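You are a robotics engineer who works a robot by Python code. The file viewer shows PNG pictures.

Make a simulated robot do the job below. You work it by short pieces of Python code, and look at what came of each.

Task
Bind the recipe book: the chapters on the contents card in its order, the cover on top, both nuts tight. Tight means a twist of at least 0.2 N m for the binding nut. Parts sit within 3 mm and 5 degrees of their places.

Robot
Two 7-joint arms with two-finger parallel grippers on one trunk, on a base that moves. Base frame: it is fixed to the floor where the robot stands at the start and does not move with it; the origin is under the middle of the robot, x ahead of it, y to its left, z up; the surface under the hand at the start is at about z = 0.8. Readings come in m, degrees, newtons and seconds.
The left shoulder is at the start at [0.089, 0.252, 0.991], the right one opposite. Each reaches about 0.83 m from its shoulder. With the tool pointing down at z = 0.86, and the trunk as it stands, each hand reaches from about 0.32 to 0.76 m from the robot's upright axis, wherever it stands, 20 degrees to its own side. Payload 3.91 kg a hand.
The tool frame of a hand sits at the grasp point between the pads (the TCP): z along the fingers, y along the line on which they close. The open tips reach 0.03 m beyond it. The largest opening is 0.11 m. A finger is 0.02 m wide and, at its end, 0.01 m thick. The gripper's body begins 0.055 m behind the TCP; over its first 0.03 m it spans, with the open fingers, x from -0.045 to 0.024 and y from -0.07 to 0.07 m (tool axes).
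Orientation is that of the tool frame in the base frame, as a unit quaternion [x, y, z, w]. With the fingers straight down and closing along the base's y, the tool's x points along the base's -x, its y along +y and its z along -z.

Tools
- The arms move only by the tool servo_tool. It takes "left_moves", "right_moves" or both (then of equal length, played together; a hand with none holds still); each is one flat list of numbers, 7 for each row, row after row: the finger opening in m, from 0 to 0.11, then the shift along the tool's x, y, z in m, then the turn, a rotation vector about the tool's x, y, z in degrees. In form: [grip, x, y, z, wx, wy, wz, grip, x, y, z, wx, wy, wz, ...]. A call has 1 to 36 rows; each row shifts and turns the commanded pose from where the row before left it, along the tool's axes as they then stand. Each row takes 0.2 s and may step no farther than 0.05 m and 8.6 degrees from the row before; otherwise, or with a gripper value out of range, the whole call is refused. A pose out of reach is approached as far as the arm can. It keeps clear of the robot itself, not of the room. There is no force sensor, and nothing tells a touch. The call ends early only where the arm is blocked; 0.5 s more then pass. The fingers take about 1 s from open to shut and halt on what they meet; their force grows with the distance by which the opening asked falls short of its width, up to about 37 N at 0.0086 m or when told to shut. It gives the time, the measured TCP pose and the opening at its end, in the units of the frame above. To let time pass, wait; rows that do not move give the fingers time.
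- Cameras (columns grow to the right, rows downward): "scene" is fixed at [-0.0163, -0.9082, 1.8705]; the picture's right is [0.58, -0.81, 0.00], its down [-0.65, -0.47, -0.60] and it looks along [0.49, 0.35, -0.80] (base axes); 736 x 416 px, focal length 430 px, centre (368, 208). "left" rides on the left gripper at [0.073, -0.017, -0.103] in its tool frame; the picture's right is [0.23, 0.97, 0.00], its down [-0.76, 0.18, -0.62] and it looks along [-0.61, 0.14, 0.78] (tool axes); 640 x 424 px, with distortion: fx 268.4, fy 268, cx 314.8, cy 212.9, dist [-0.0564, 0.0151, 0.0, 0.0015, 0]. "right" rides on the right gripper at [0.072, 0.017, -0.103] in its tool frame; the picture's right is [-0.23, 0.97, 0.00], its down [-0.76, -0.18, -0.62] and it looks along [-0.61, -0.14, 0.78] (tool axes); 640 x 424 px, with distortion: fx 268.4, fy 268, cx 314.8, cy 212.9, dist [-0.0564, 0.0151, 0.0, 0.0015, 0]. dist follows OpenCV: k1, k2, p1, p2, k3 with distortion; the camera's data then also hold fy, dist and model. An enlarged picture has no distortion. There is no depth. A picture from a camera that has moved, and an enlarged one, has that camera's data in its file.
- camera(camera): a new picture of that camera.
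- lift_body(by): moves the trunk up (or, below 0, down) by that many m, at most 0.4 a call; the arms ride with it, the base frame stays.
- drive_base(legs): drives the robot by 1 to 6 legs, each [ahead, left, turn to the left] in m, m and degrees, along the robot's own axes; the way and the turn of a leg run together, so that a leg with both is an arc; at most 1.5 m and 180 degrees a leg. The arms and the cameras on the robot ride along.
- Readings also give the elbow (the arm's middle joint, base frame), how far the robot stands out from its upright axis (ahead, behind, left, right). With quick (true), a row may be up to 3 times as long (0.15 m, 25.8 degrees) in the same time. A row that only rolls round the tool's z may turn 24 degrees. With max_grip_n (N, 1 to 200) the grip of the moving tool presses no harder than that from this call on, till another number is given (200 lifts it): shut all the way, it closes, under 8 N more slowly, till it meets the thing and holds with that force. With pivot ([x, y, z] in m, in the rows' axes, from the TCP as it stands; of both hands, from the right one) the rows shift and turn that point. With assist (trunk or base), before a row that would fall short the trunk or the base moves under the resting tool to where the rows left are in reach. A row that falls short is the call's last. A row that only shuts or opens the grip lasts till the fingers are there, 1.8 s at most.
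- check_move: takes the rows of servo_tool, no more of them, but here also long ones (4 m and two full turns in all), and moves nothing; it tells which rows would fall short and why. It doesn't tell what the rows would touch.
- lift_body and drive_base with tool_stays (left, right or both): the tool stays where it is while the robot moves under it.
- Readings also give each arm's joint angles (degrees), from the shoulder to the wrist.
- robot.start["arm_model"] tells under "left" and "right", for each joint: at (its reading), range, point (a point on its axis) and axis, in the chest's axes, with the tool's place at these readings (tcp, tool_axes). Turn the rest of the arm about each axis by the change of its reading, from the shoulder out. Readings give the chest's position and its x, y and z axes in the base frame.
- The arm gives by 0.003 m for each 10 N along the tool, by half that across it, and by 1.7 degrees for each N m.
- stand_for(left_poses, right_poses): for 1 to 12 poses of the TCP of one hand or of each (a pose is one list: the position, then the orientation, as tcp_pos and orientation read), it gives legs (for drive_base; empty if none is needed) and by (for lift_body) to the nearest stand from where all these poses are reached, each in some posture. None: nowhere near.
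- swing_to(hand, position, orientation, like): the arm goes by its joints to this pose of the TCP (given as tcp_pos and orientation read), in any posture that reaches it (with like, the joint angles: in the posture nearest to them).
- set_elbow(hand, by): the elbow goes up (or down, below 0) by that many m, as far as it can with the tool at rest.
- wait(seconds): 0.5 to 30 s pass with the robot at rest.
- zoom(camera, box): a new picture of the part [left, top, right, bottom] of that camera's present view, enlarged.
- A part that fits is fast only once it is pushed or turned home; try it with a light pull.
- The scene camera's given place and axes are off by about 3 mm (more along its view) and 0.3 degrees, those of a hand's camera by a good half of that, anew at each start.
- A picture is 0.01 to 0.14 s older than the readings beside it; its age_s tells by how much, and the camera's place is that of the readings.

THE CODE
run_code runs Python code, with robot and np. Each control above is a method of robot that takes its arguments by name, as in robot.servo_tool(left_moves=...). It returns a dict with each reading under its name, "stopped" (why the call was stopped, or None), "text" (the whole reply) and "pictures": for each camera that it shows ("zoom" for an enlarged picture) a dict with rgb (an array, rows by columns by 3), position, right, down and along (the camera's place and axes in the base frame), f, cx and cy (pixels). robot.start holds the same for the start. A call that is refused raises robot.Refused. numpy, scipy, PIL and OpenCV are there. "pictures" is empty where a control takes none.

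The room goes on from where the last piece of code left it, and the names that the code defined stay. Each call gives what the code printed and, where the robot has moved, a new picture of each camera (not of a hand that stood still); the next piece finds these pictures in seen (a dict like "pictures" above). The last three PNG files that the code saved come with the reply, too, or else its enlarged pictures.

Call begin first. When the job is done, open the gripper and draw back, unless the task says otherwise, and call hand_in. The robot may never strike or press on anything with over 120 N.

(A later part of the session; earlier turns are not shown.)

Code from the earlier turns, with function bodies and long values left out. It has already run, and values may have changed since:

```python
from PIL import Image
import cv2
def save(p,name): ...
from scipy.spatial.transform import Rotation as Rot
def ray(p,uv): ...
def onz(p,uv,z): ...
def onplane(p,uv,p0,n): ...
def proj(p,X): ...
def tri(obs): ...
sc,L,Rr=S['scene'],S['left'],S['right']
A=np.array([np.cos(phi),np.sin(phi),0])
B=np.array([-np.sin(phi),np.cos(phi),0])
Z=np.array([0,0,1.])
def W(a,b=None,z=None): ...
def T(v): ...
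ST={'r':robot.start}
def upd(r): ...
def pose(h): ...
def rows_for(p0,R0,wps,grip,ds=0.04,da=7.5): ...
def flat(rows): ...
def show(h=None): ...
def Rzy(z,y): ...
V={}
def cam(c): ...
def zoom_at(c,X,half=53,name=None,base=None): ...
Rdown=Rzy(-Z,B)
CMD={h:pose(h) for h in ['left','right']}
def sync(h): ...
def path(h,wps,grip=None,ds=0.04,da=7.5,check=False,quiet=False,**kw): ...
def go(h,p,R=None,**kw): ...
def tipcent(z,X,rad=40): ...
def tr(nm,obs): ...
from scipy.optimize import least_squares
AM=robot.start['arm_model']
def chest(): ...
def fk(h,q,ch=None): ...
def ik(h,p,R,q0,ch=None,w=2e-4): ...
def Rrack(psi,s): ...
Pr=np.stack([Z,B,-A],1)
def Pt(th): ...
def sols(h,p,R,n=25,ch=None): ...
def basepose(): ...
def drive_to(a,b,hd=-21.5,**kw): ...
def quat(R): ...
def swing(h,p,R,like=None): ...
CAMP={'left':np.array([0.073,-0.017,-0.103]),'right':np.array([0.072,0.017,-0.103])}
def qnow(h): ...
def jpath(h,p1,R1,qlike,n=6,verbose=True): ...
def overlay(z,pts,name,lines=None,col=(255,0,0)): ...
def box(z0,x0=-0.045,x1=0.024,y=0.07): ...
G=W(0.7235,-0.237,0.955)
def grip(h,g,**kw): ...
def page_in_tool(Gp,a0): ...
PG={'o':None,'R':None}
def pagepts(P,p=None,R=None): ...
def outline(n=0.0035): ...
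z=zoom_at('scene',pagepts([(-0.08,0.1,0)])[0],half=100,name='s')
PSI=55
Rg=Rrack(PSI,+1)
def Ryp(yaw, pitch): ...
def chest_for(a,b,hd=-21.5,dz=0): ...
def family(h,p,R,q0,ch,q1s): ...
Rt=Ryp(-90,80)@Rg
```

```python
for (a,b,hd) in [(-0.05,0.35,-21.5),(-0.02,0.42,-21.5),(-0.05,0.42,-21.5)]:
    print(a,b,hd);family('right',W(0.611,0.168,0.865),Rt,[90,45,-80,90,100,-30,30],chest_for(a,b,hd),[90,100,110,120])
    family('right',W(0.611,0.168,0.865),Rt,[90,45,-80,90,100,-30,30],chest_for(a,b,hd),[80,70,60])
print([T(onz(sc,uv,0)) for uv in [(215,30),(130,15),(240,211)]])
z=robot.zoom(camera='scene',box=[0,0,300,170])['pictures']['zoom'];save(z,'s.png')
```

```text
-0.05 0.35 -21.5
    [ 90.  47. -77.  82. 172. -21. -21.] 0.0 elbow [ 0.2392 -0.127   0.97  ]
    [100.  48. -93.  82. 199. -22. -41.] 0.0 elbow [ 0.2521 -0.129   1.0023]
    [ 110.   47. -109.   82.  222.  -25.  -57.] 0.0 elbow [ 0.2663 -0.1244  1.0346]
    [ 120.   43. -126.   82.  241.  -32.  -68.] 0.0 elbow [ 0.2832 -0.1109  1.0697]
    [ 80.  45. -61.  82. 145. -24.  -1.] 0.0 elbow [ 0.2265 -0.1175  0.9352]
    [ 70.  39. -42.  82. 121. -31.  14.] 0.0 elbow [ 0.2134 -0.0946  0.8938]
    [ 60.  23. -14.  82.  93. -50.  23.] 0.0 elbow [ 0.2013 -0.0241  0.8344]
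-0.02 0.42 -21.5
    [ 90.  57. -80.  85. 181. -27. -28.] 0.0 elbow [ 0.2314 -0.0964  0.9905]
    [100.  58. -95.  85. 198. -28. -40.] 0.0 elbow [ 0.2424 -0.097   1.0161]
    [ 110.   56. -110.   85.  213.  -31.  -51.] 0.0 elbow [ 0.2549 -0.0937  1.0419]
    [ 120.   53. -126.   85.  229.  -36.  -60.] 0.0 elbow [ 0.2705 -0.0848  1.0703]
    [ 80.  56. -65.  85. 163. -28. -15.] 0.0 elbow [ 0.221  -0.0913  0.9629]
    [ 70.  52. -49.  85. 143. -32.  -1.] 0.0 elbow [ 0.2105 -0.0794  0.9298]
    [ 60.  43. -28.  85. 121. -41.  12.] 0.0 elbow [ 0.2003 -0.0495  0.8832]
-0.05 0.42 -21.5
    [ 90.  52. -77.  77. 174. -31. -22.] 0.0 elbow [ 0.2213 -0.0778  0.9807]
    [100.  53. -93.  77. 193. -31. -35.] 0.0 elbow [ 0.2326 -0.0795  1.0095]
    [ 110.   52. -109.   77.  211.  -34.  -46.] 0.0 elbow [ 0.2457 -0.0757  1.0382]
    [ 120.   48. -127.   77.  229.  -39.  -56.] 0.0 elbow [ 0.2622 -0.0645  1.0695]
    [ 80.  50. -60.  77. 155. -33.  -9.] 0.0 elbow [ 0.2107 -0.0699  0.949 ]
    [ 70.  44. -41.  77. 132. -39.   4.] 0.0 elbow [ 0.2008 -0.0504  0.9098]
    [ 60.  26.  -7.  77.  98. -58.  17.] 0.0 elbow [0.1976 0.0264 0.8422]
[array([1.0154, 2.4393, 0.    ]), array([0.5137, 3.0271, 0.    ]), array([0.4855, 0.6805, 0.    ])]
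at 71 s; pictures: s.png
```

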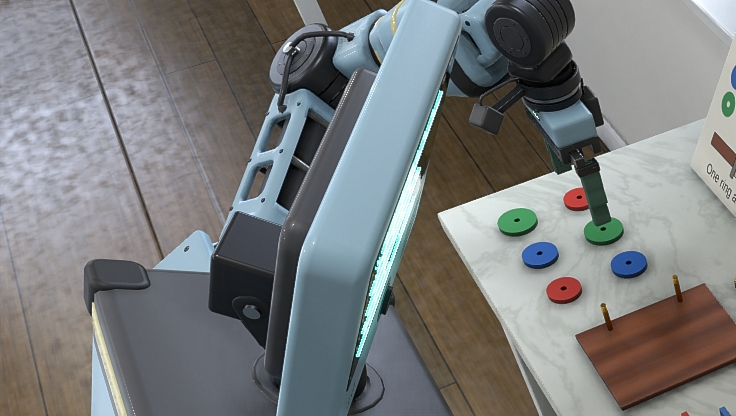

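```python
Rg=Rrack(PSI,-1);Rt=Ryp(-90,80)@Rg
q=qnow('right');print(q)
try:
    swing('right',W(0.56,-0.30,1.19),Rg,like=[140,50,-90,85,-45,85,-55])
except robot.Refused as e: print(e)
```

```text
[ 154.8   72.2  -76.1   88.2  141.9 -112.   136.8]
right tcp(T) [ 0.5608 -0.2998  1.1898] w 0.0602 z [ 0.0004  0.5726 -0.8198] y [ 1.     -0.0018 -0.0008] 
   q [148.9, 61.4, -82.0, 97.9, -45.2, 93.8, -38.8] elbow [ 0.3536 -0.57    1.1819]
at 78 s; pictures: scene, right
```

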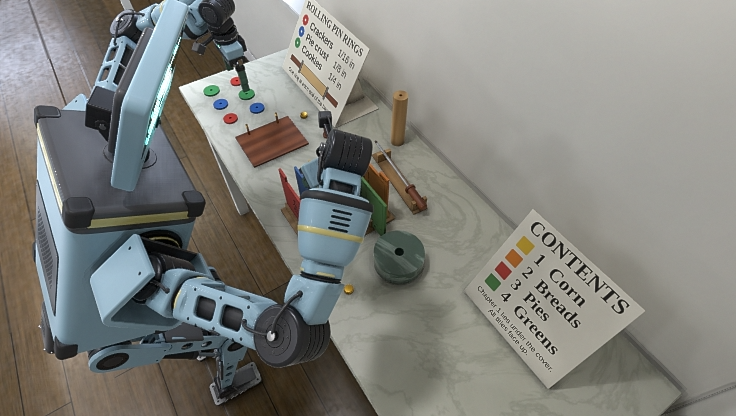

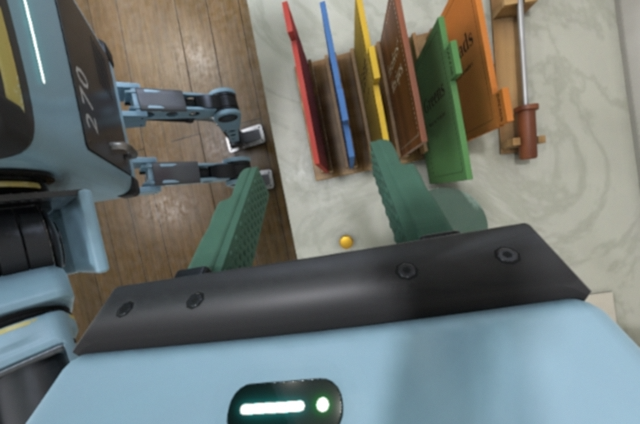

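```python
V['R7']=seen['right']
z=zoom_at('right',W(0.72,-0.21,0.91),half=130,name='R7z',base=V['R7'])
overlay(z,[W(0.722,-0.21,0.967)],'R7o',[[W(0.7195,b,zz) for b,zz in [(-0.31,0.807),(-0.31,0.967),(-0.11,0.967),(-0.11,0.807),(-0.31,0.807)]]])
# turn path relative to the present base (as if the base were at the placing stand)
ba,bb=basepose()[0]
off=W(ba+0.03,bb-0.38,0)
def turnpath(p0,p1,n=9,th=10):
    return [(p0+(p1-p0)*t,Ryp(-90*t,(90-th)*t)@Rg) for t in np.linspace(0,1,n+1)[1:]]
wps=turnpath(CMD['right'][0],W(0.58,0.12,1.05)+off)
q=qnow('right')
for p,R in wps:
    q,e=ik('right',p,R,q);print(np.round(q),round(e,4))
path('right',wps+[(W(0.611,0.168,0.865)+off,Rt)],check=True);
```

```text
[148.  60. -85.  95. -45.  92. -29.] 0.0
[146.  60. -88.  93. -43.  90. -21.] 0.0
[144.  60. -90.  91. -42.  86. -12.] 0.0
[141.  61. -91.  90. -39.  80.  -5.] 0.0
[138.  63. -92.  90. -37.  73.   2.] 0.0
[135.  65. -93.  92. -34.  63.   8.] 0.0
[131.  67. -94.  94. -30.  51.  12.] 0.0
[126.  69. -94.  98. -26.  38.  13.] 0.0
[118.  70. -90. 101. -18.  23.   9.] 0.0
23 every row is in reach
at 78 s; pictures: scene, R7z.png, R7o.png
```

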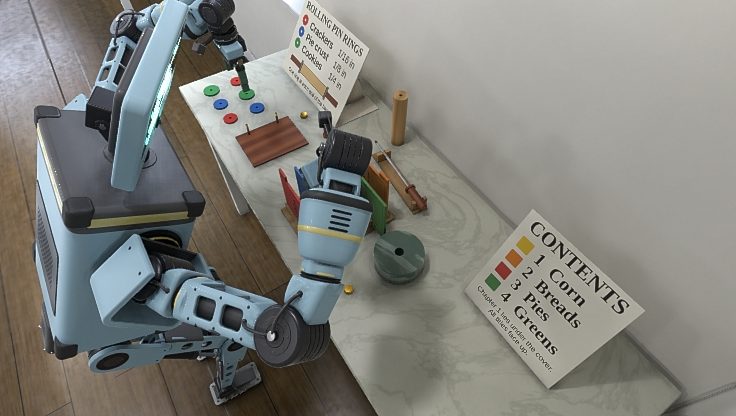

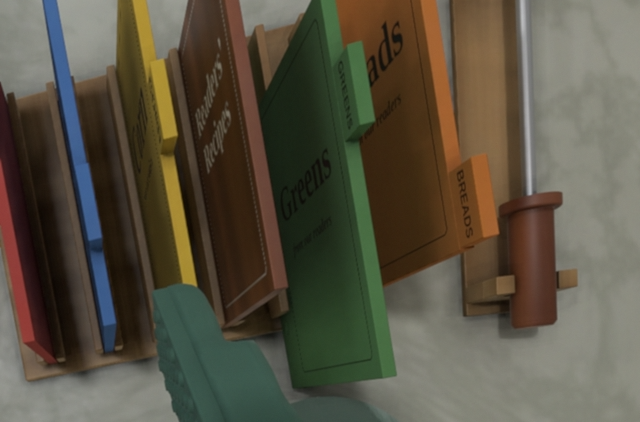

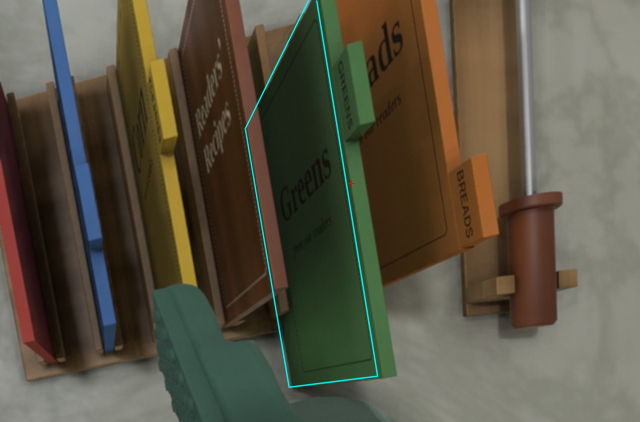

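```python
G=W(0.7235,-0.218,0.953)
go('right',G+Z*0.12-B*0.03,Rg,grip=0.03)
go('right',G+Z*0.065-B*0.01,Rg)
show('right')
def pickview(a0,b0,name):
    V[name]=cam('right');z=zoom_at('right',pose('right')[0]+pose('right')[1][:,2]*0.02,half=110,name=name+'z',base=V[name])
    z=dict(z);z['position']=z['position']-pose('right')[1][:,1]*0.002
    p,R=pose('right')
    overlay(z,[p],name+'z',[[W(a,b0+0.2,0.967),W(a,b0,0.967)] for a in (a0-0.0035,a0+0.0035)]+[[p+R@np.array([0.01,y,zz]) for zz in (-0.03,0.03)] for y in (-0.015,0.015)])
pickview(0.7235,-0.31,'R8')
```

```text
right at [ 0.7269 -0.2437  1.0739] err mm [3.4 4.3 0.9] deg [-0.05 -0.06 -0.3 ] w 0.0301
right at [ 0.7257 -0.2263  1.0191] err mm [2.2 1.7 1.1] deg [-0.13 -0.04 -0.13] w 0.0301
right tcp(T) [ 0.7257 -0.2263  1.0191] w 0.0301 z [ 0.002   0.5717 -0.8205] y [ 1.     -0.0023  0.0008] 
   q [129.6, 40.7, -89.9, 74.5, -56.2, 77.5, -56.3] elbow [ 0.4573 -0.4851  1.1299]
at 81 s; pictures: scene, right, R8z.png
```

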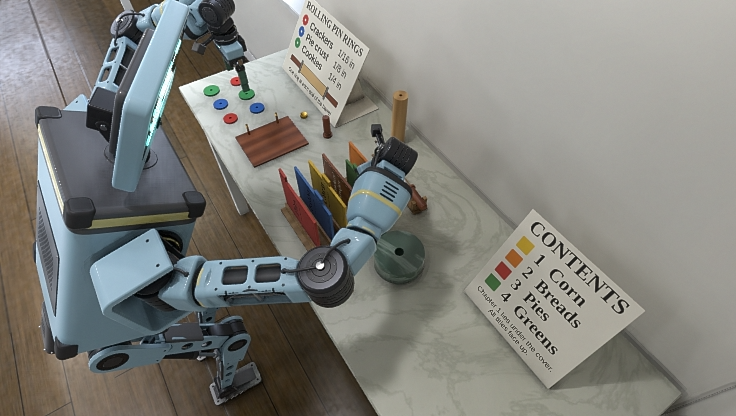

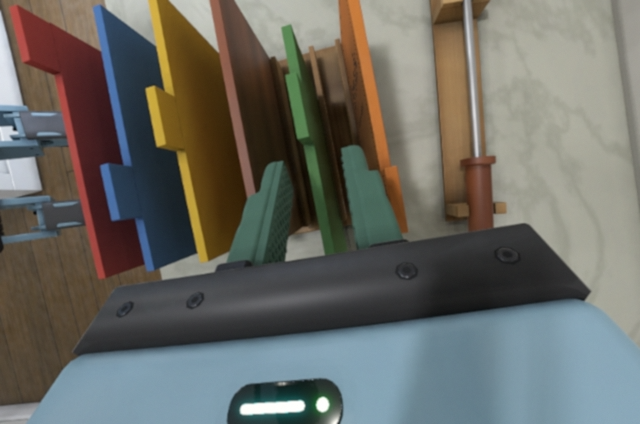

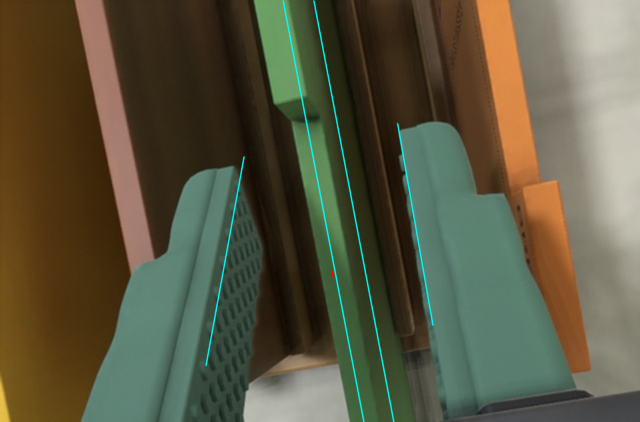

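```python
def pickview(a0,b0,name):
    V[name]=cam('right');z=zoom_at('right',pose('right')[0]+pose('right')[1][:,2]*0.02,half=110,name=name+'z',base=V[name])
    z=dict(z);z['position']=z['position']-pose('right')[1][:,1]*0.0013
    p,R=pose('right')
    overlay(z,[p],name+'z',[[W(a,b0+0.2,0.967),W(a,b0,0.967)] for a in (a0-0.0035,a0+0.0035)]+[[p+R@np.array([0.01,y,zz]) for zz in (-0.03,0.03)] for y in (-0.015,0.015)])
G=W(0.7195,-0.219,0.952)
go('right',G+Z*0.04,Rg,ds=0.02)
go('right',G,Rg,ds=0.015)
pickview(T(pose('right')[0])[0],-0.31,'R9')
```

```text
right at [ 0.7209 -0.2173  0.9929] err mm [1.4 1.7 0.9] deg [-0.01  0.01  0.32] w 0.0301
right at [ 0.7193 -0.2185  0.9535] err mm [-0.2  0.5  1.5] deg [-0.06 -0.12  0.44] w 0.0301
at 82 s; pictures: scene, right, R9z.png
```

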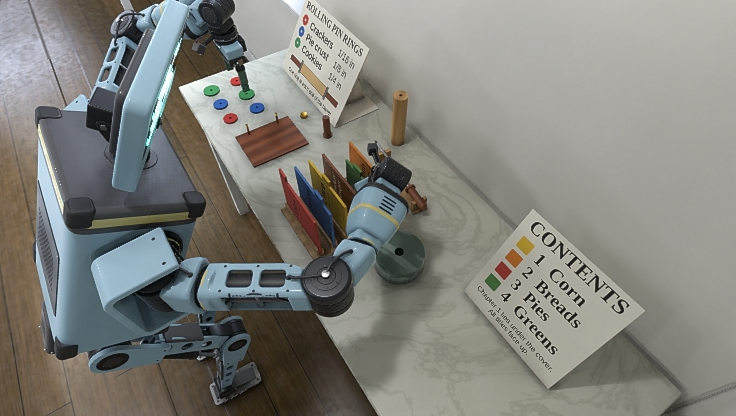

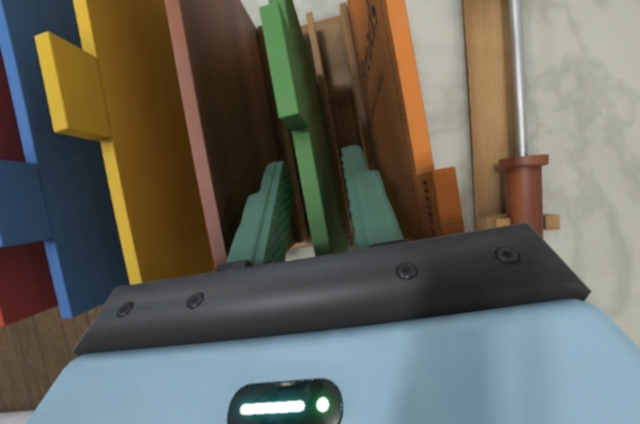

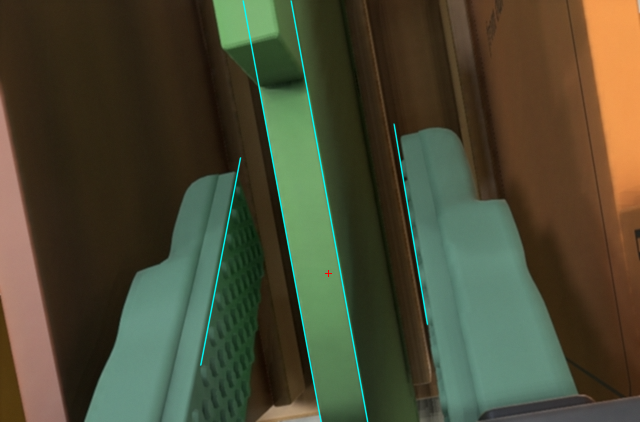

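```python
grip('right',0.0)
Gm=pose('right')[0]
PG['o']=Rg.T@(W(T(Gm)[0],-0.31,0.967)-Gm);PG['R']=Rg.T@Pr
def hz(): return robot.zoom(camera='right',box=[200,0,440,160])['pictures']['zoom']
za=hz()
go('right',G+Z*0.04,Rg,ds=0.008)
zb=hz()
upd(robot.wait(seconds=2))
zc=hz()
Image.fromarray(np.hstack([z['rgb'][:,120:440] for z in (za,zb,zc)])).save('cmp.png')
```

```text
right width 0.0065 [ 0.7195 -0.2183  0.9533]
right at [ 0.719  -0.2188  0.9928] err mm [-0.5  0.2  0.8] deg [-0.   -0.03  0.47] w 0.0065
at 87 s; pictures: scene, right, cmp.png
```

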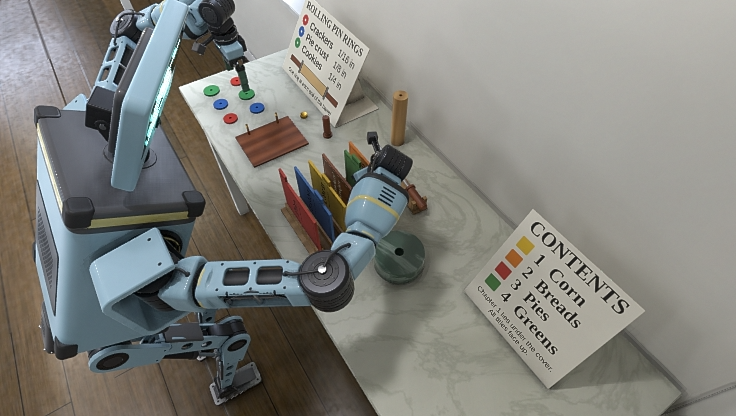

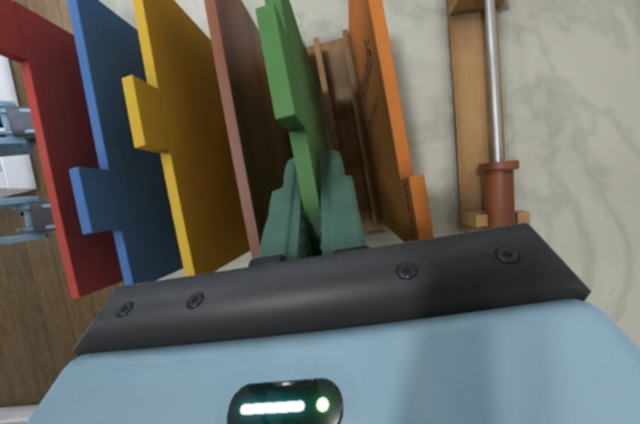

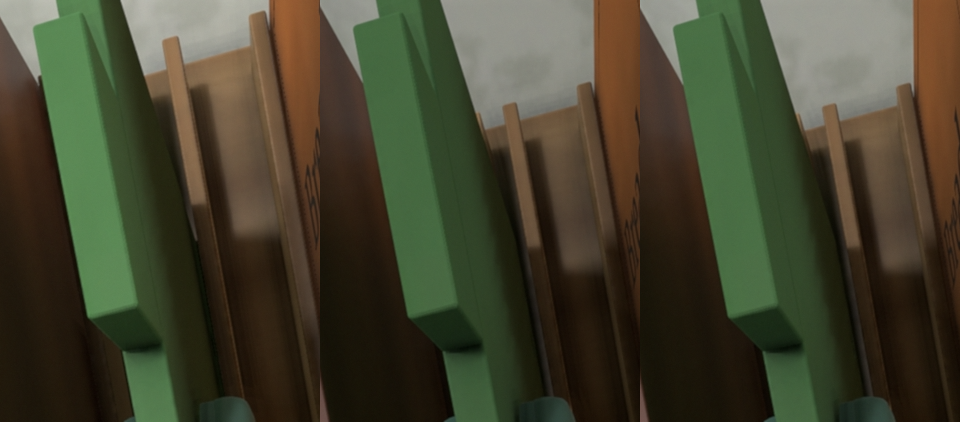

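```python
go('right',G+Z*0.21,Rg,ds=0.015)
zd=hz()
Image.fromarray(np.hstack([z['rgb'][:,120:440] for z in (za,zd)])).save('cmp.png')
z=zoom_at('scene',pagepts([(-0.08,0.1,0)])[0],half=100,name='s')
overlay(z,[pose('right')[0]],'s',[pagepts(outline())])
show('right')
```

```text
right at [ 0.7169 -0.2192  1.1638] err mm [-2.6 -0.2  1.8] deg [-0.03 -0.01  0.41] w 0.0065
right tcp(T) [ 0.7169 -0.2192  1.1638] w 0.0065 z [-0.0039  0.5732 -0.8194] y [1.     0.0071 0.0003] 
   q [142.1, 33.8, -86.0, 62.3, -51.6, 92.2, -52.4] elbow [ 0.465  -0.452   1.1983]
at 89 s; pictures: scene, right, cmp.png, s.png
```

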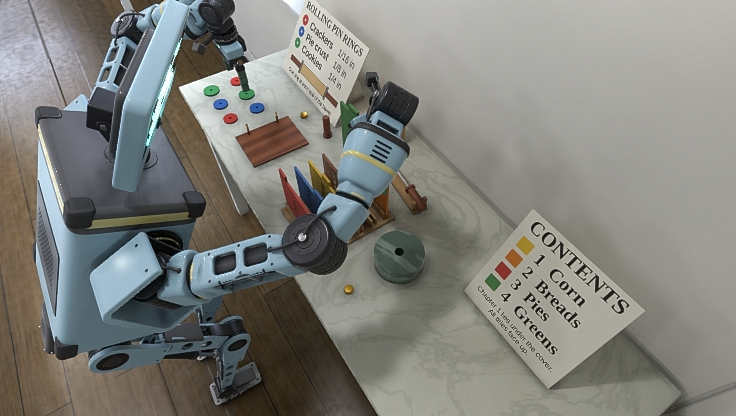

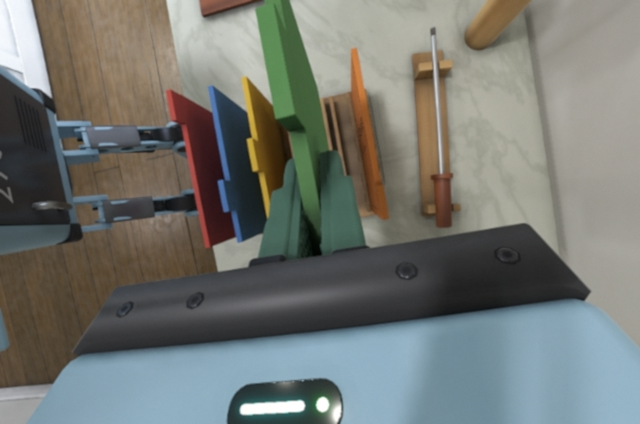

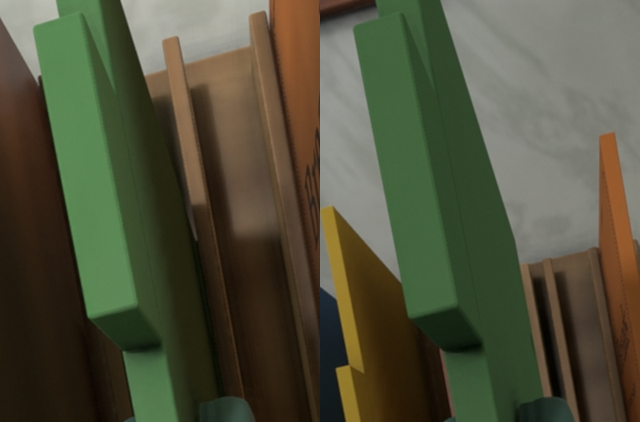

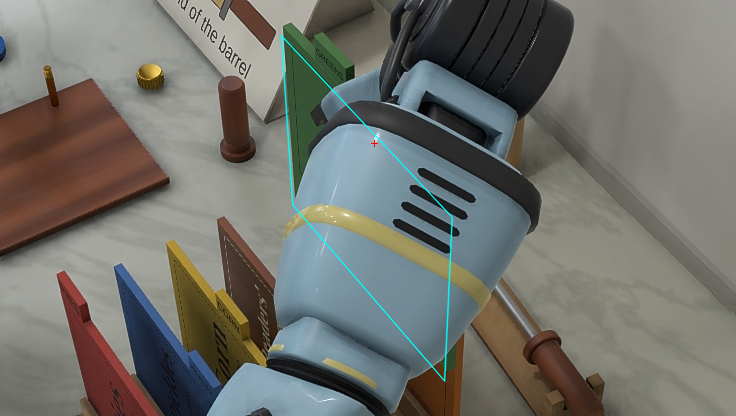

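```python
drive_to(-0.03,0.37)
show()
wps=turnpath(CMD['right'][0],W(0.611,0.168,1.0),n=18)
path('right',wps,check=True)
path('right',wps)
show('right')
ze=hz()
Image.fromarray(np.hstack([z['rgb'][:,120:440] for z in (za,ze)])).save('cmp.png')
z=zoom_at('scene',pagepts([(-0.08,0.1,0)])[0],half=80,name='s')
overlay(z,[pose('right')[0]],'s',[pagepts(outline())])
```

```text
base (array([-0.0255,  0.3676]), -20.7)
left tcp(T) [0.4309 0.6755 1.0983] w 0.1102 z [ 0.0008 -0.0039 -1.    ] y [-0.0071  1.     -0.0039] 
   q [144.3, 54.9, -85.7, 103.9, 109.8, -109.1, 52.3] elbow [0.2313 0.8811 1.1784]
right tcp(T) [0.5782 0.1995 1.1636] w 0.0065 z [-0.0071  0.5718 -0.8204] y [0.9999 0.0143 0.0013] 
   q [142.1, 33.8, -86.0, 62.3, -51.6, 92.1, -52.4] elbow [ 0.323  -0.0372  1.1977]
18 every row is in reach
right at [0.6104 0.1682 1.0006] err mm [-0.6  0.2  0.6] deg [-0.13  0.08  0.23] w 0.0065
right tcp(T) [0.6104 0.1682 1.0006] w 0.0065 z [ 0.5701  0.8087 -0.1448] y [-0.0006 -0.1758 -0.9844] 
   q [109.5, 60.3, -84.4, 97.3, -23.0, 17.5, 9.4] elbow [ 0.2428 -0.1506  1.0494]
at 98 s; pictures: scene, right, left, cmp.png, s.png
```

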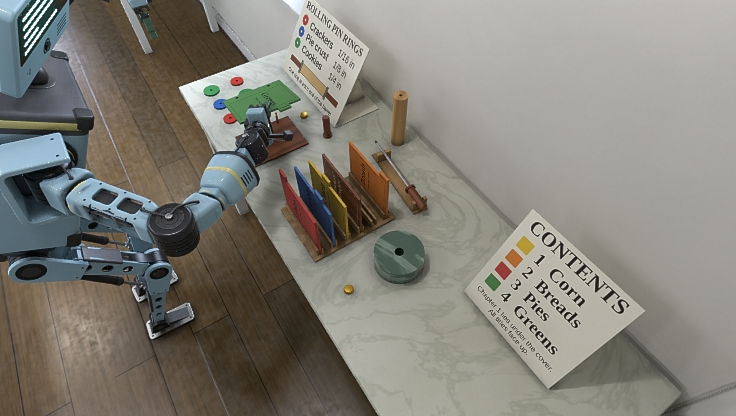

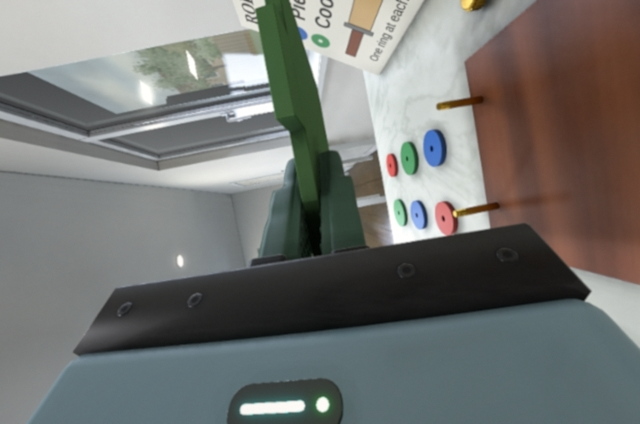

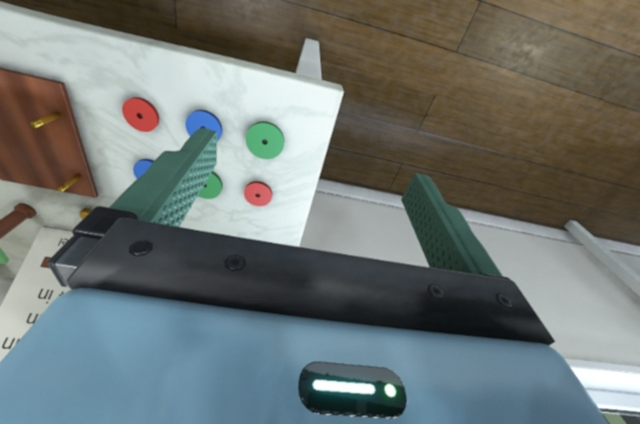

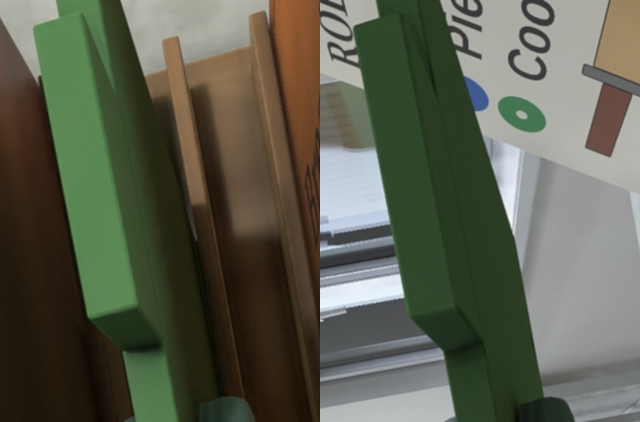

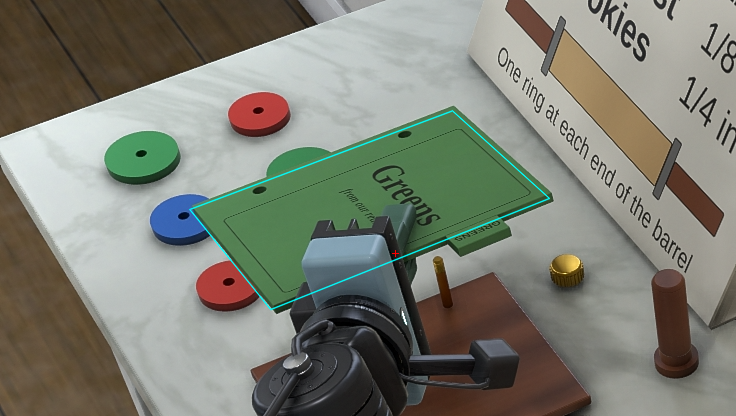

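```python
go('right',W(0.58,0.145,0.93),Rt,ds=0.02)
show('right')
Robs=Rot.from_rotvec(A*np.radians(15)).as_matrix()@Rot.from_rotvec(Z*np.radians(-90)).as_matrix()@Rdown
print(T(Robs.T))
def camto(h,c,R): return c-R@CAMP[h]
Pobs=camto('left',W(0.622,0.31,1.08),Robs);print(T(Pobs))
wl=[(W(0.52,0.42,1.10),Rot.from_rotvec(Z*np.radians(-60)).as_matrix()@Rdown),(Pobs+Z*0.04,Robs),(Pobs,Robs)]
path('left',wl,check=True);
```

```text
right at [0.5802 0.1461 0.9298] err mm [ 0.2  1.1 -0.2] deg [ 0.17 -0.24 -0.17] w 0.0065
right tcp(T) [0.5802 0.1461 0.9298] w 0.0065 z [ 0.5766  0.8054 -0.1374] y [ 0.0036 -0.1707 -0.9853] 
   q [89.7, 63.7, -71.7, 100.0, -17.9, 18.0, -5.3] elbow [ 0.2061 -0.1645  1.0038]
[[-0.      0.9659  0.2588]
 [ 1.      0.      0.    ]
 [ 0.      0.2588 -0.9659]]
[0.639  0.2661 0.9616]
17 left hand would fall short: row 12, 13, 14, 15 (row 12: the arm would meet the robot's body; short by 0.022 m and 3.0 degrees; no clear posture reaches the last pose from here; it does with the base 0.141 m ahead and -0.141 to the left; with assist the robot looks for a place from which the rows are in reach)
at 99 s; pictures: scene, right
```

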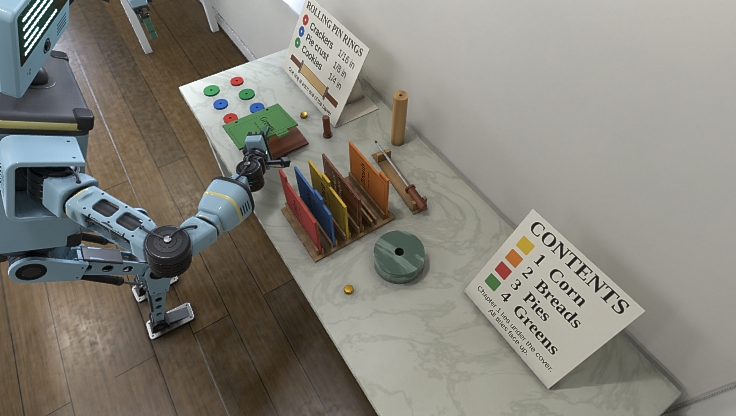

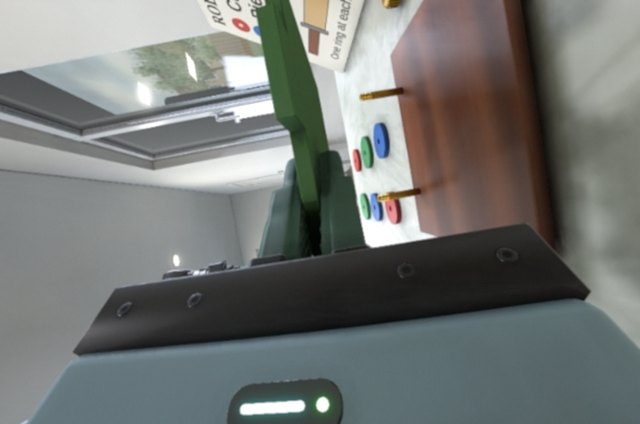

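```python
def Rob(yaw,tilt):
    R=Rot.from_rotvec(Z*np.radians(yaw)).as_matrix()@Rdown
    return R@Rot.from_rotvec([0,np.radians(tilt),0]).as_matrix()
Robs=Rob(112,16);print(T(Robs.T))
Pobs=camto('left',W(0.618,0.308,1.08),Robs);print(T(Pobs))
for q0 in ([140,30,-85,50,-70,70,-20],[140,30,-85,50,110,-70,160]):
    q,e=ik('left',Pobs,Robs,np.array(q0,float));print(np.round(q),e,T(fk('left',q)[2][[3,5]]))
Ppark=W(0.46,0.55,1.10)
try:
    swing('left',Ppark,Robs,like=[140,50,-85,100,-70,85,-20])
except robot.Refused as e: print(e)
path('left',[(Pobs+Z*0.05,Robs),(Pobs,Robs)],check=True);
```

```text
[[ 0.3601 -0.8913  0.2756]
 [-0.9272 -0.3746  0.    ]
 [ 0.1033 -0.2556 -0.9613]]
[0.5866 0.3404 0.9609]
[131.   4. -97.  62. -75.  74. -13.] 8.222331146973563e-08 [[0.3693 0.626  1.14  ]
 [0.567  0.3889 1.1435]]
[131.   4. -97.  62. 105. -74. 167.] 8.235155379310036e-08 [[0.3693 0.6259 1.14  ]
 [0.567  0.3889 1.1435]]
left tcp(T) [0.4605 0.5496 1.0994] w 0.1102 z [ 0.1031 -0.2574 -0.9608] y [-0.9263 -0.3769  0.0016] 
   q [150.0, 44.5, -94.4, 102.8, -63.2, 85.2, -8.9] elbow [0.2598 0.8391 1.2155]
9 every row is in reach
at 105 s; pictures: scene, left
```

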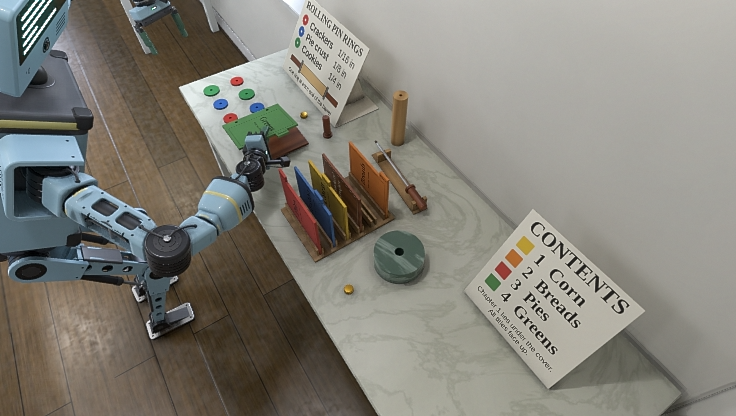

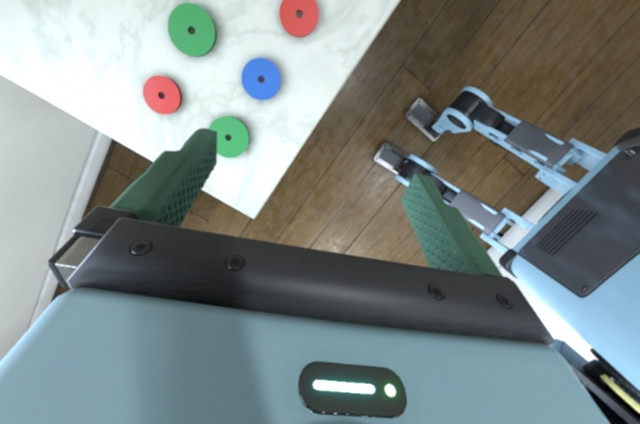

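```python
go('right',W(0.58,0.145,0.905),Rt,ds=0.02)
path('left',[(Pobs+Z*0.06,Robs),(Pobs,Robs)],ds=0.03)
show('left')
V['O1']=cam('left')
za1=zoom_at('left',W(0.555,0.295,0.865),half=60,name='O1a',base=V['O1'])
zb1=zoom_at('left',W(0.665,0.295,0.865),half=60,name='O1b',base=V['O1'])
```

```text
right at [0.5789 0.1457 0.9053] err mm [-1.1  0.7  0.3] deg [ 0.03  0.02 -0.13] w 0.0065
left at [0.5861 0.3392 0.9627] err mm [-0.5 -1.2  1.8] deg [ 0.32 -0.18 -0.21] w 0.1102
left tcp(T) [0.5861 0.3392 0.9627] w 0.1102 z [ 0.1053 -0.2505 -0.9624] y [-0.9286 -0.3711 -0.005 ] 
   q [131.3, 4.1, -98.9, 61.7, -73.3, 72.5, -13.4] elbow [0.3677 0.6257 1.1521]
at 108 s; pictures: scene, right, left, O1a.png, O1b.png
```

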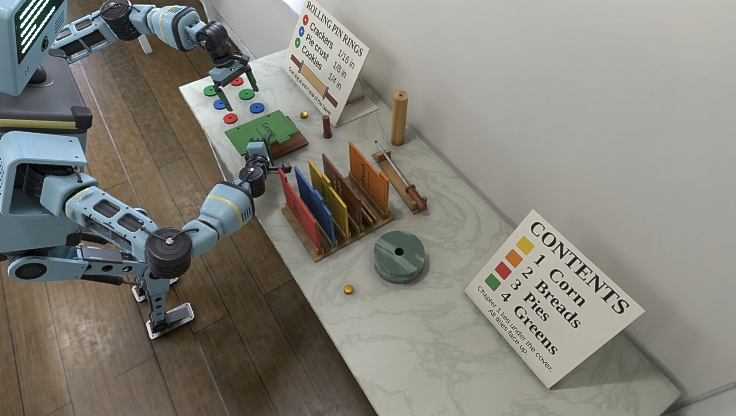

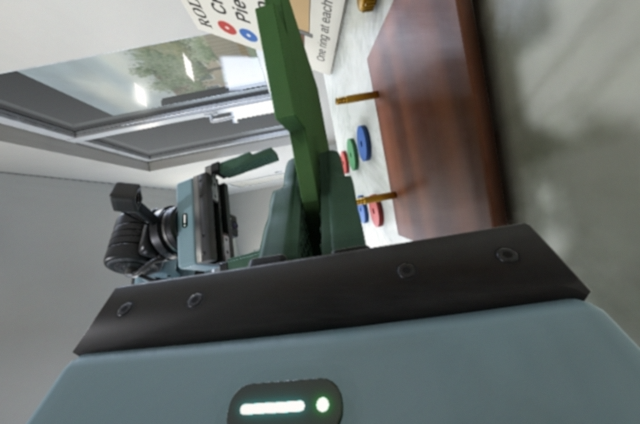

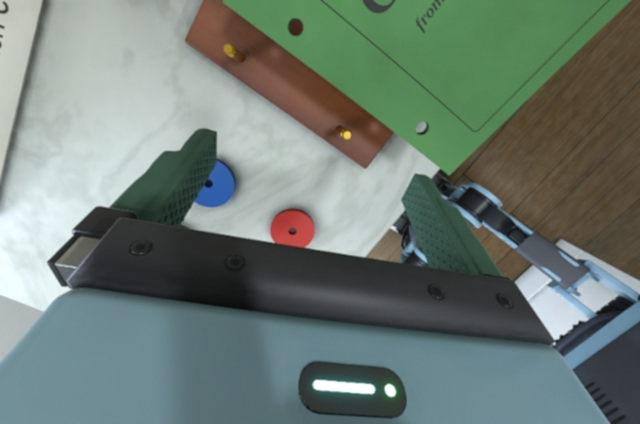

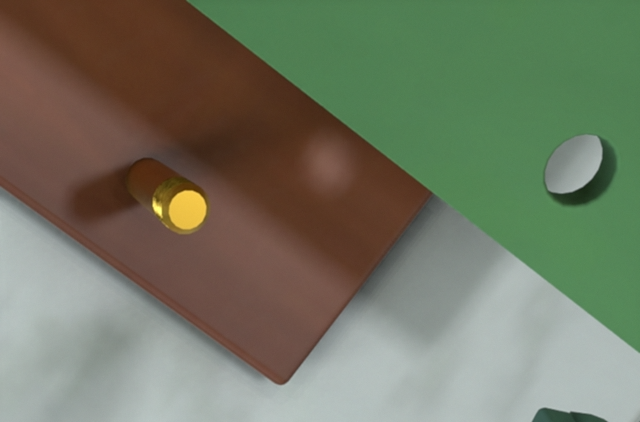

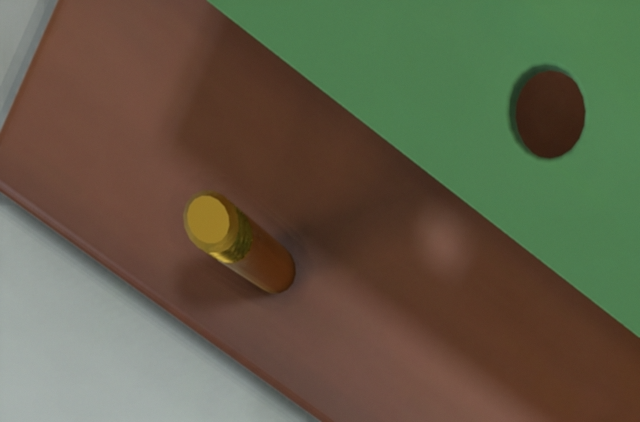

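```python
def circ_on(z,pts,p0,n):
    X=np.array([onplane(z,uv,p0,n) for uv in pts]);n=np.array(n)/np.linalg.norm(n)
    e1=A-n*(A@n);e1/=np.linalg.norm(e1);e2=np.cross(n,e1);c0=X.mean(0)
    x,y=(X-c0)@e1,(X-c0)@e2
    keep=np.ones(len(x),bool)
    for it in range(4):
        M=np.c_[2*x,2*y,np.ones_like(x)];s=np.linalg.lstsq(M[keep],(x*x+y*y)[keep],rcond=None)[0];r=np.sqrt(s[2]+s[0]**2+s[1]**2)
        d=np.hypot(x-s[0],y-s[1])-r;keep=np.abs(d)<max(2*d[keep].std(),5e-5)
    return c0+s[0]*e1+s[1]*e2,2*r,d[keep].std()
def blob(z,uv,tol):
    im=cv2.GaussianBlur(z['rgb'],(0,0),1.0).astype(float);u,v=int(uv[0]),int(uv[1])
    m=(np.linalg.norm(im-im[v-2:v+3,u-2:u+3].mean((0,1)),axis=2)<tol).astype(np.uint8)
    n,lab=cv2.connectedComponents(m);m=(lab==lab[v,u]).astype(np.uint8)
    c=max(cv2.findContours(m,cv2.RETR_EXTERNAL,cv2.CHAIN_APPROX_NONE)[0],key=len)[:,0].astype(float)
    return c[::3]
def holecont(z,uv,ref,tol=22):
    im=cv2.GaussianBlur(z['rgb'],(0,0),1.0).astype(float);u,v=int(ref[0]),int(ref[1])
    m=(np.linalg.norm(im-im[v-2:v+3,u-2:u+3].mean((0,1)),axis=2)>tol).astype(np.uint8)
    n,lab=cv2.connectedComponents(m);m=(lab==lab[int(uv[1]),int(uv[0])]).astype(np.uint8)
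    c=max(cv2.findContours(m,cv2.RETR_EXTERNAL,cv2.CHAIN_APPROX_NONE)[0],key=len)[:,0].astype(float)
    return c[::3]
p,R=pose('right');n=R@PG['R'][:,2];p0=pagepts([(0,0,0.0035)])[0]
H=[]
for z,uv,ref in [(za1,(575,165),(575,110)),(zb1,(550,112),(610,110))]:
    c,d,s=circ_on(z,holecont(z,uv,ref,30),p0,n);H.append(c)
    print('hole',T(c),d,s,'page',PG['R'].T@(R.T@(c-p)-PG['o']))
print(np.linalg.norm(H[0]-H[1]))
for zt in (0.853,0.855,0.857):
    TP=[]
    for z,uv,tol in [(za1,(187,210),50),(zb1,(208,217),22)]:
        c,d,s=circ_on(z,blob(z,uv,tol),W(0,0,zt),Z);print('tip',T(c),d,s);TP.append(c)
    print(np.linalg.norm(TP[0]-TP[1]))
for nm,obs in [('near',[('O1a',(187,210)),('L3a',(357,250)),('L2z',(431,187))]),('far',[('O1b',(208,217)),('L3b',(333,277)),('L1z',(341,334))])]: tr(nm,obs)
zoom_at('right',W(0.568,0.307,0.84),half=60,name='Q1a');zoom_at('right',W(0.678,0.307,0.84),half=60,name='Q1b');
```

```text
hole [0.5344 0.2709 0.8868] 0.009573563293950087 6.870857862365262e-05 page [-0.1401  0.0471  0.0035]
hole [0.6434 0.2709 0.8867] 0.009748863924001247 3.142816547180149e-05 page [-0.1403  0.156   0.0035]
0.1089552521178596
tip [0.5696 0.3057 0.853 ] 0.00577087949146012 4.26918786478898e-05
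tip [0.6815 0.3047 0.853 ] 0.005927180646271099 4.835408674913613e-05
0.11185540168639378
tip [0.57   0.3057 0.855 ] 0.0057206323909685134 4.232016007019056e-05
tip [0.6809 0.3047 0.855 ] 0.005875572630195606 4.793306727373262e-05
0.1108814756812881
tip [0.5705 0.3057 0.857 ] 0.005670385290476919 4.194844149250429e-05
tip [0.6804 0.3048 0.857 ] 0.0058239646141201185 4.751204779833795e-05
0.10990754967618231
near [0.5695 0.3076 0.8573] [0.0021, 0.0007, 0.0014]
far [0.6785 0.3057 0.8574] [0.0022, 0.0014, 0.0014]
at 108 s; pictures: Q1a.png, Q1b.png
```

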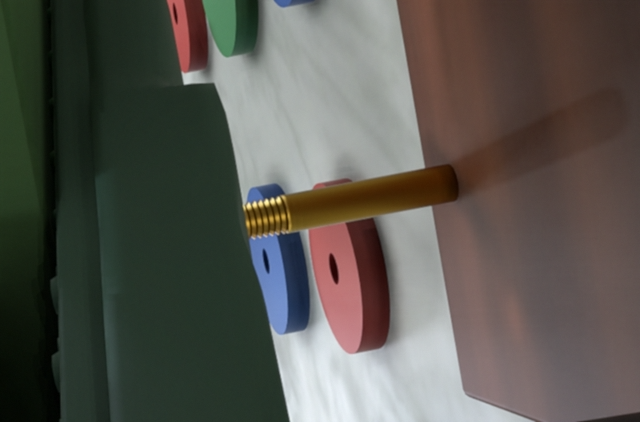

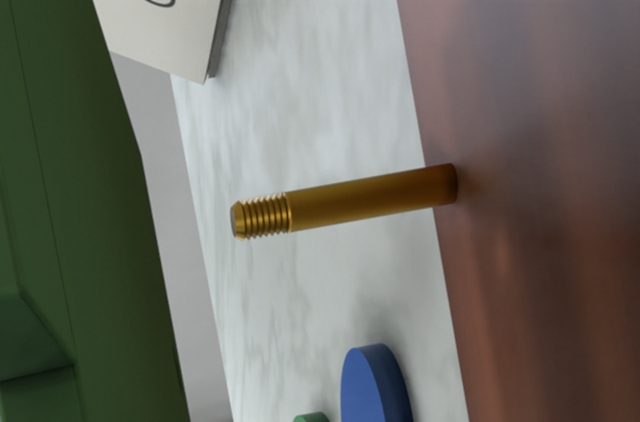

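```python
POST=[W(0.5705,0.3057,0.857),W(0.6804,0.3048,0.857)]
def fit_holes(zs,conts):
    # hole centres on the page's top face; the plane's height is set by the 0.110 spacing
    p,R=pose('right');n=R@PG['R'][:,2];p0=pagepts([(0,0,0.0035)])[0]
    for it in range(4):
        cs=[circ_on(z,c,p0,n) for z,c in zip(zs,conts)];H=[c[0] for c in cs]
        L=np.linalg.norm(H[0]-H[1]);dist=(zs[0]['position']-p0)@n
        p0=p0-n*dist*(0.110/L-1)
    return H,[round(c[1],4) for c in cs]
H,ds_=fit_holes([za1,zb1],[holecont(za1,(575,165),(575,110),30),holecont(zb1,(550,112),(610,110),30)])
print(T(H),ds_)
def set_holes(H):
    # hole frame in the commanded tool frame: origin midway at mid thickness, axes (right, up, normal)
    pc,Rc=CMD['right'];n=pose('right')[1]@PG['R'][:,2]
    u=H[1]-H[0];u/=np.linalg.norm(u);n=n-u*(u@n);n/=np.linalg.norm(n)
    PG['h']=Rc.T@((H[0]+H[1])/2-n*0.0035-pc);PG['Rh']=Rc.T@np.stack([np.cross(u,n),u,n],1)
set_holes(H)
def place_pose(zh,th,d=(0,0),dyaw=0):
    u=POST[1]-POST[0];u[2]=0;u/=np.linalg.norm(u);u=Rot.from_rotvec(Z*np.radians(dyaw)).apply(u)
    Rp=Rot.from_rotvec(-u*np.radians(th)).as_matrix()@np.stack([np.cross(u,Z),u,Z],1)
    R=Rp@PG['Rh'].T;c=(POST[0]+POST[1])/2+W(d[0],d[1],0);c[2]=zh
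    return c-R@PG['h'],R
def body_low(p,R):
    P=np.array([p+R@np.array([x,0.057,z]) for x in (-0.024,0.024) for z in (-0.055,-0.1)]);return T(P[np.argmin(P[:,2])])
for zh,th in [(0.865,5),(0.849,5),(0.838,9)]:
    p,R=place_pose(zh,th);print(T(p),body_low(p,R),'wrist',T(p-0.19*R[:,2]))
p,R=place_pose(0.866,5)
path('right',[(p+Z*0.015,R),(p,R)],ds=0.015)
show('right')
def look(name,base=None):
    V[name]=cam('left');zs=[zoom_at('left',P,half=54,base=V[name]) for P in POST]
    ims=[]
    for z,P in zip(zs,POST):
        u,v=proj(z,P)[0];im=z['rgb'].copy();u0=int(np.clip(u-120,0,400));v0=int(np.clip(v-120,0,im.shape[0]-240))
        im=cv2.resize(im[v0:v0+240,u0:u0+240],None,fx=2,fy=2,interpolation=cv2.INTER_CUBIC)
        cv2.drawMarker(im,(int(2*(u-u0)),int(2*(v-v0))),(255,0,0),cv2.MARKER_CROSS,7,1)
        for d,col in ((A,(255,255,255)),(B,(0,255,255))):
            e=proj(z,P+d*0.005)[0]-np.array([u,v]);cv2.arrowedLine(im,(90,90),(int(90+2*e[0]),int(90+2*e[1])),col,1)
        ims.append(im)
    Image.fromarray(np.hstack(ims)).save(name+'.png');return zs
zs=look('O2')
```

```text
[[0.5336 0.2706 0.8849]
 [0.6436 0.2705 0.8848]] [np.float64(0.0097), np.float64(0.0098)]
[0.6159 0.1788 0.8777] [0.5644 0.143  0.8236] wrist [0.5057 0.0246 0.8912]
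[0.6159 0.1788 0.8617] [0.5644 0.143  0.8076] wrist [0.5057 0.0246 0.8752]
[0.6159 0.18   0.8595] [0.5644 0.1405 0.808 ] wrist [0.5057 0.0271 0.8838]
right at [0.6156 0.1774 0.8792] err mm [-0.2 -1.4  0.5] deg [0.  0.3 0.1] w 0.0065
right tcp(T) [0.6156 0.1774 0.8792] w 0.0065 z [ 0.5781  0.8125 -0.0744] y [-0.0049 -0.0877 -0.9961] 
   q [79.6, 50.8, -63.8, 86.4, -14.8, 22.1, -14.5] elbow [ 0.2342 -0.1185  0.9476]
at 110 s; pictures: scene, right, O2.png
```

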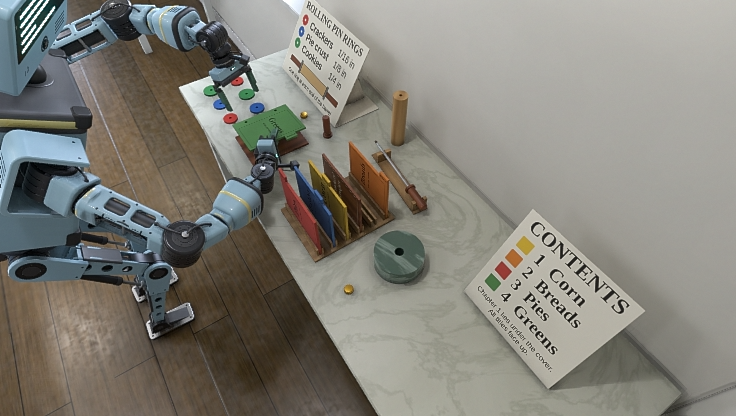

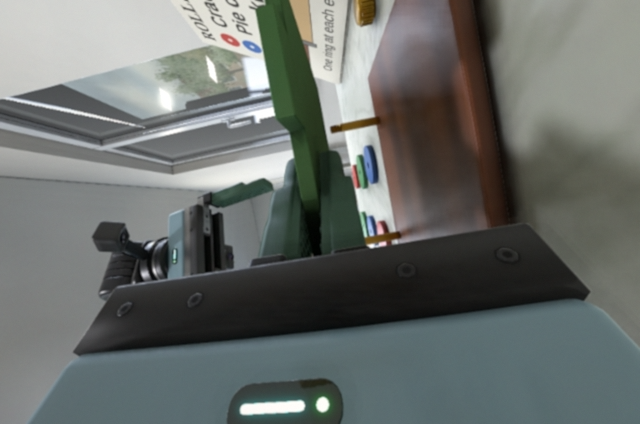

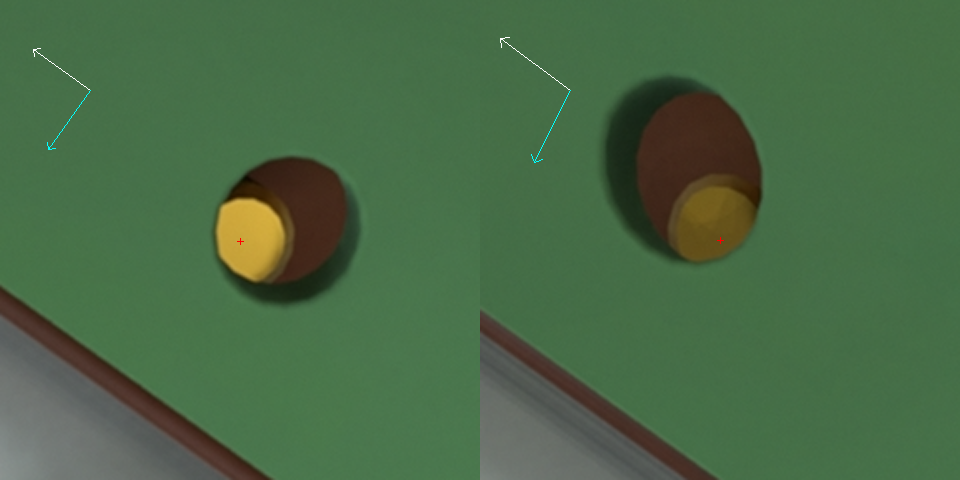

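```python
def hole_pred():
    pc,Rc=CMD['right'];c=pc+Rc@PG['h'];Rh=Rc@PG['Rh']
    return [c+Rh[:,2]*0.0035+Rh[:,1]*s*0.055 for s in (-1,1)],Rh
def edge_ring(z,c,Rh,rmax=0.0085,thr=0.5):
    # walk inward on the page's top face until the colour leaves that of the face
    from scipy.ndimage import map_coordinates
    im=cv2.GaussianBlur(z['rgb'],(0,0),0.8).astype(float);rs=np.arange(rmax,0.0015,-0.00004);out=[]
    for t in np.linspace(0,2*np.pi,72,endpoint=False):
        d=Rh[:,0]*np.cos(t)+Rh[:,1]*np.sin(t);uv=proj(z,c+rs[:,None]*d)
        col=np.stack([map_coordinates(im[...,k],[uv[:,1],uv[:,0]],order=1,mode='nearest') for k in range(3)],1)
        ref=col[:12].mean(0);dv=np.linalg.norm(col-ref,axis=1);i=np.argmax(dv>0.13*np.linalg.norm(ref))
        if i>0:
            top=dv[i:i+10].max();j=np.argmax(dv>thr*top);out.append(uv[j])
    return np.array(out)
def measure(zs,draw='ring'):
    Hp,Rh=hole_pred();cs=[edge_ring(z,c,Rh) for z,c in zip(zs,Hp)]
    H,d=fit_holes(zs,cs)
    cs=[edge_ring(z,c,Rh,0.0068) for z,c in zip(zs,H)]
    H,d=fit_holes(zs,cs)
    ims=[]
    for z,c,Hh in zip(zs,cs,H):
        u,v=proj(z,Hh)[0];u0=int(np.clip(u-90,0,460));v0=int(np.clip(v-90,0,z['rgb'].shape[0]-180))
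        im=cv2.resize(z['rgb'][v0:v0+180,u0:u0+180],None,fx=2,fy=2,interpolation=cv2.INTER_CUBIC)
        for uu,vv in c: cv2.circle(im,(int(2*(uu-u0)+1),int(2*(vv-v0)+1)),1,(255,0,255),-1)
        ims.append(im)
    Image.fromarray(np.hstack(ims)).save(draw+'.png')
    n=Rh[:,2]
    print('dia',d,'top z',[round(h[2],4) for h in H],'underside minus post mm',[np.round(1000*T(h-n*0.007-P),1) for h,P in zip(H,POST)])
    return H
H=measure(zs)
```

```text
dia [np.float64(0.0098), np.float64(0.0098)] top z [np.float64(0.869), np.float64(0.8685)] underside minus post mm [array([ 0.4, -2.8,  5.1]), array([ 0.5, -2.5,  4.6])]
at 110 s; pictures: ring.png
```

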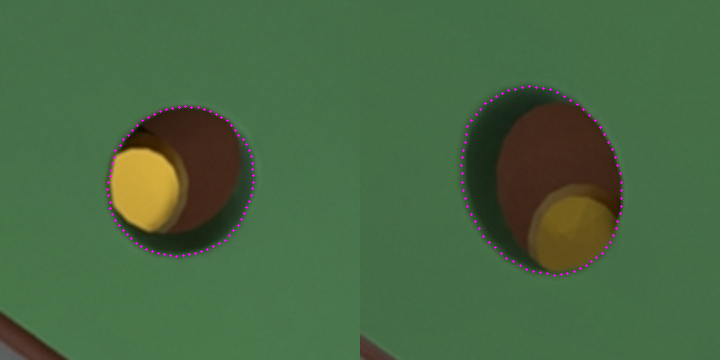

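```python
set_holes(H)
p,R=place_pose(0.8625,5)
go('right',p,R)
zs=look('O3');H=measure(zs)
```

```text
right at [0.6167 0.1805 0.8747] err mm [ 1.6 -0.7 -1. ] deg [0.27 0.27 0.2 ] w 0.0065
dia [np.float64(0.0098), np.float64(0.0098)] top z [np.float64(0.8664), np.float64(0.8664)] underside minus post mm [array([-0.1, -0. ,  2.4]), array([-0. ,  0.2,  2.4])]
at 111 s; pictures: scene, right, O3.png, ring.png
```

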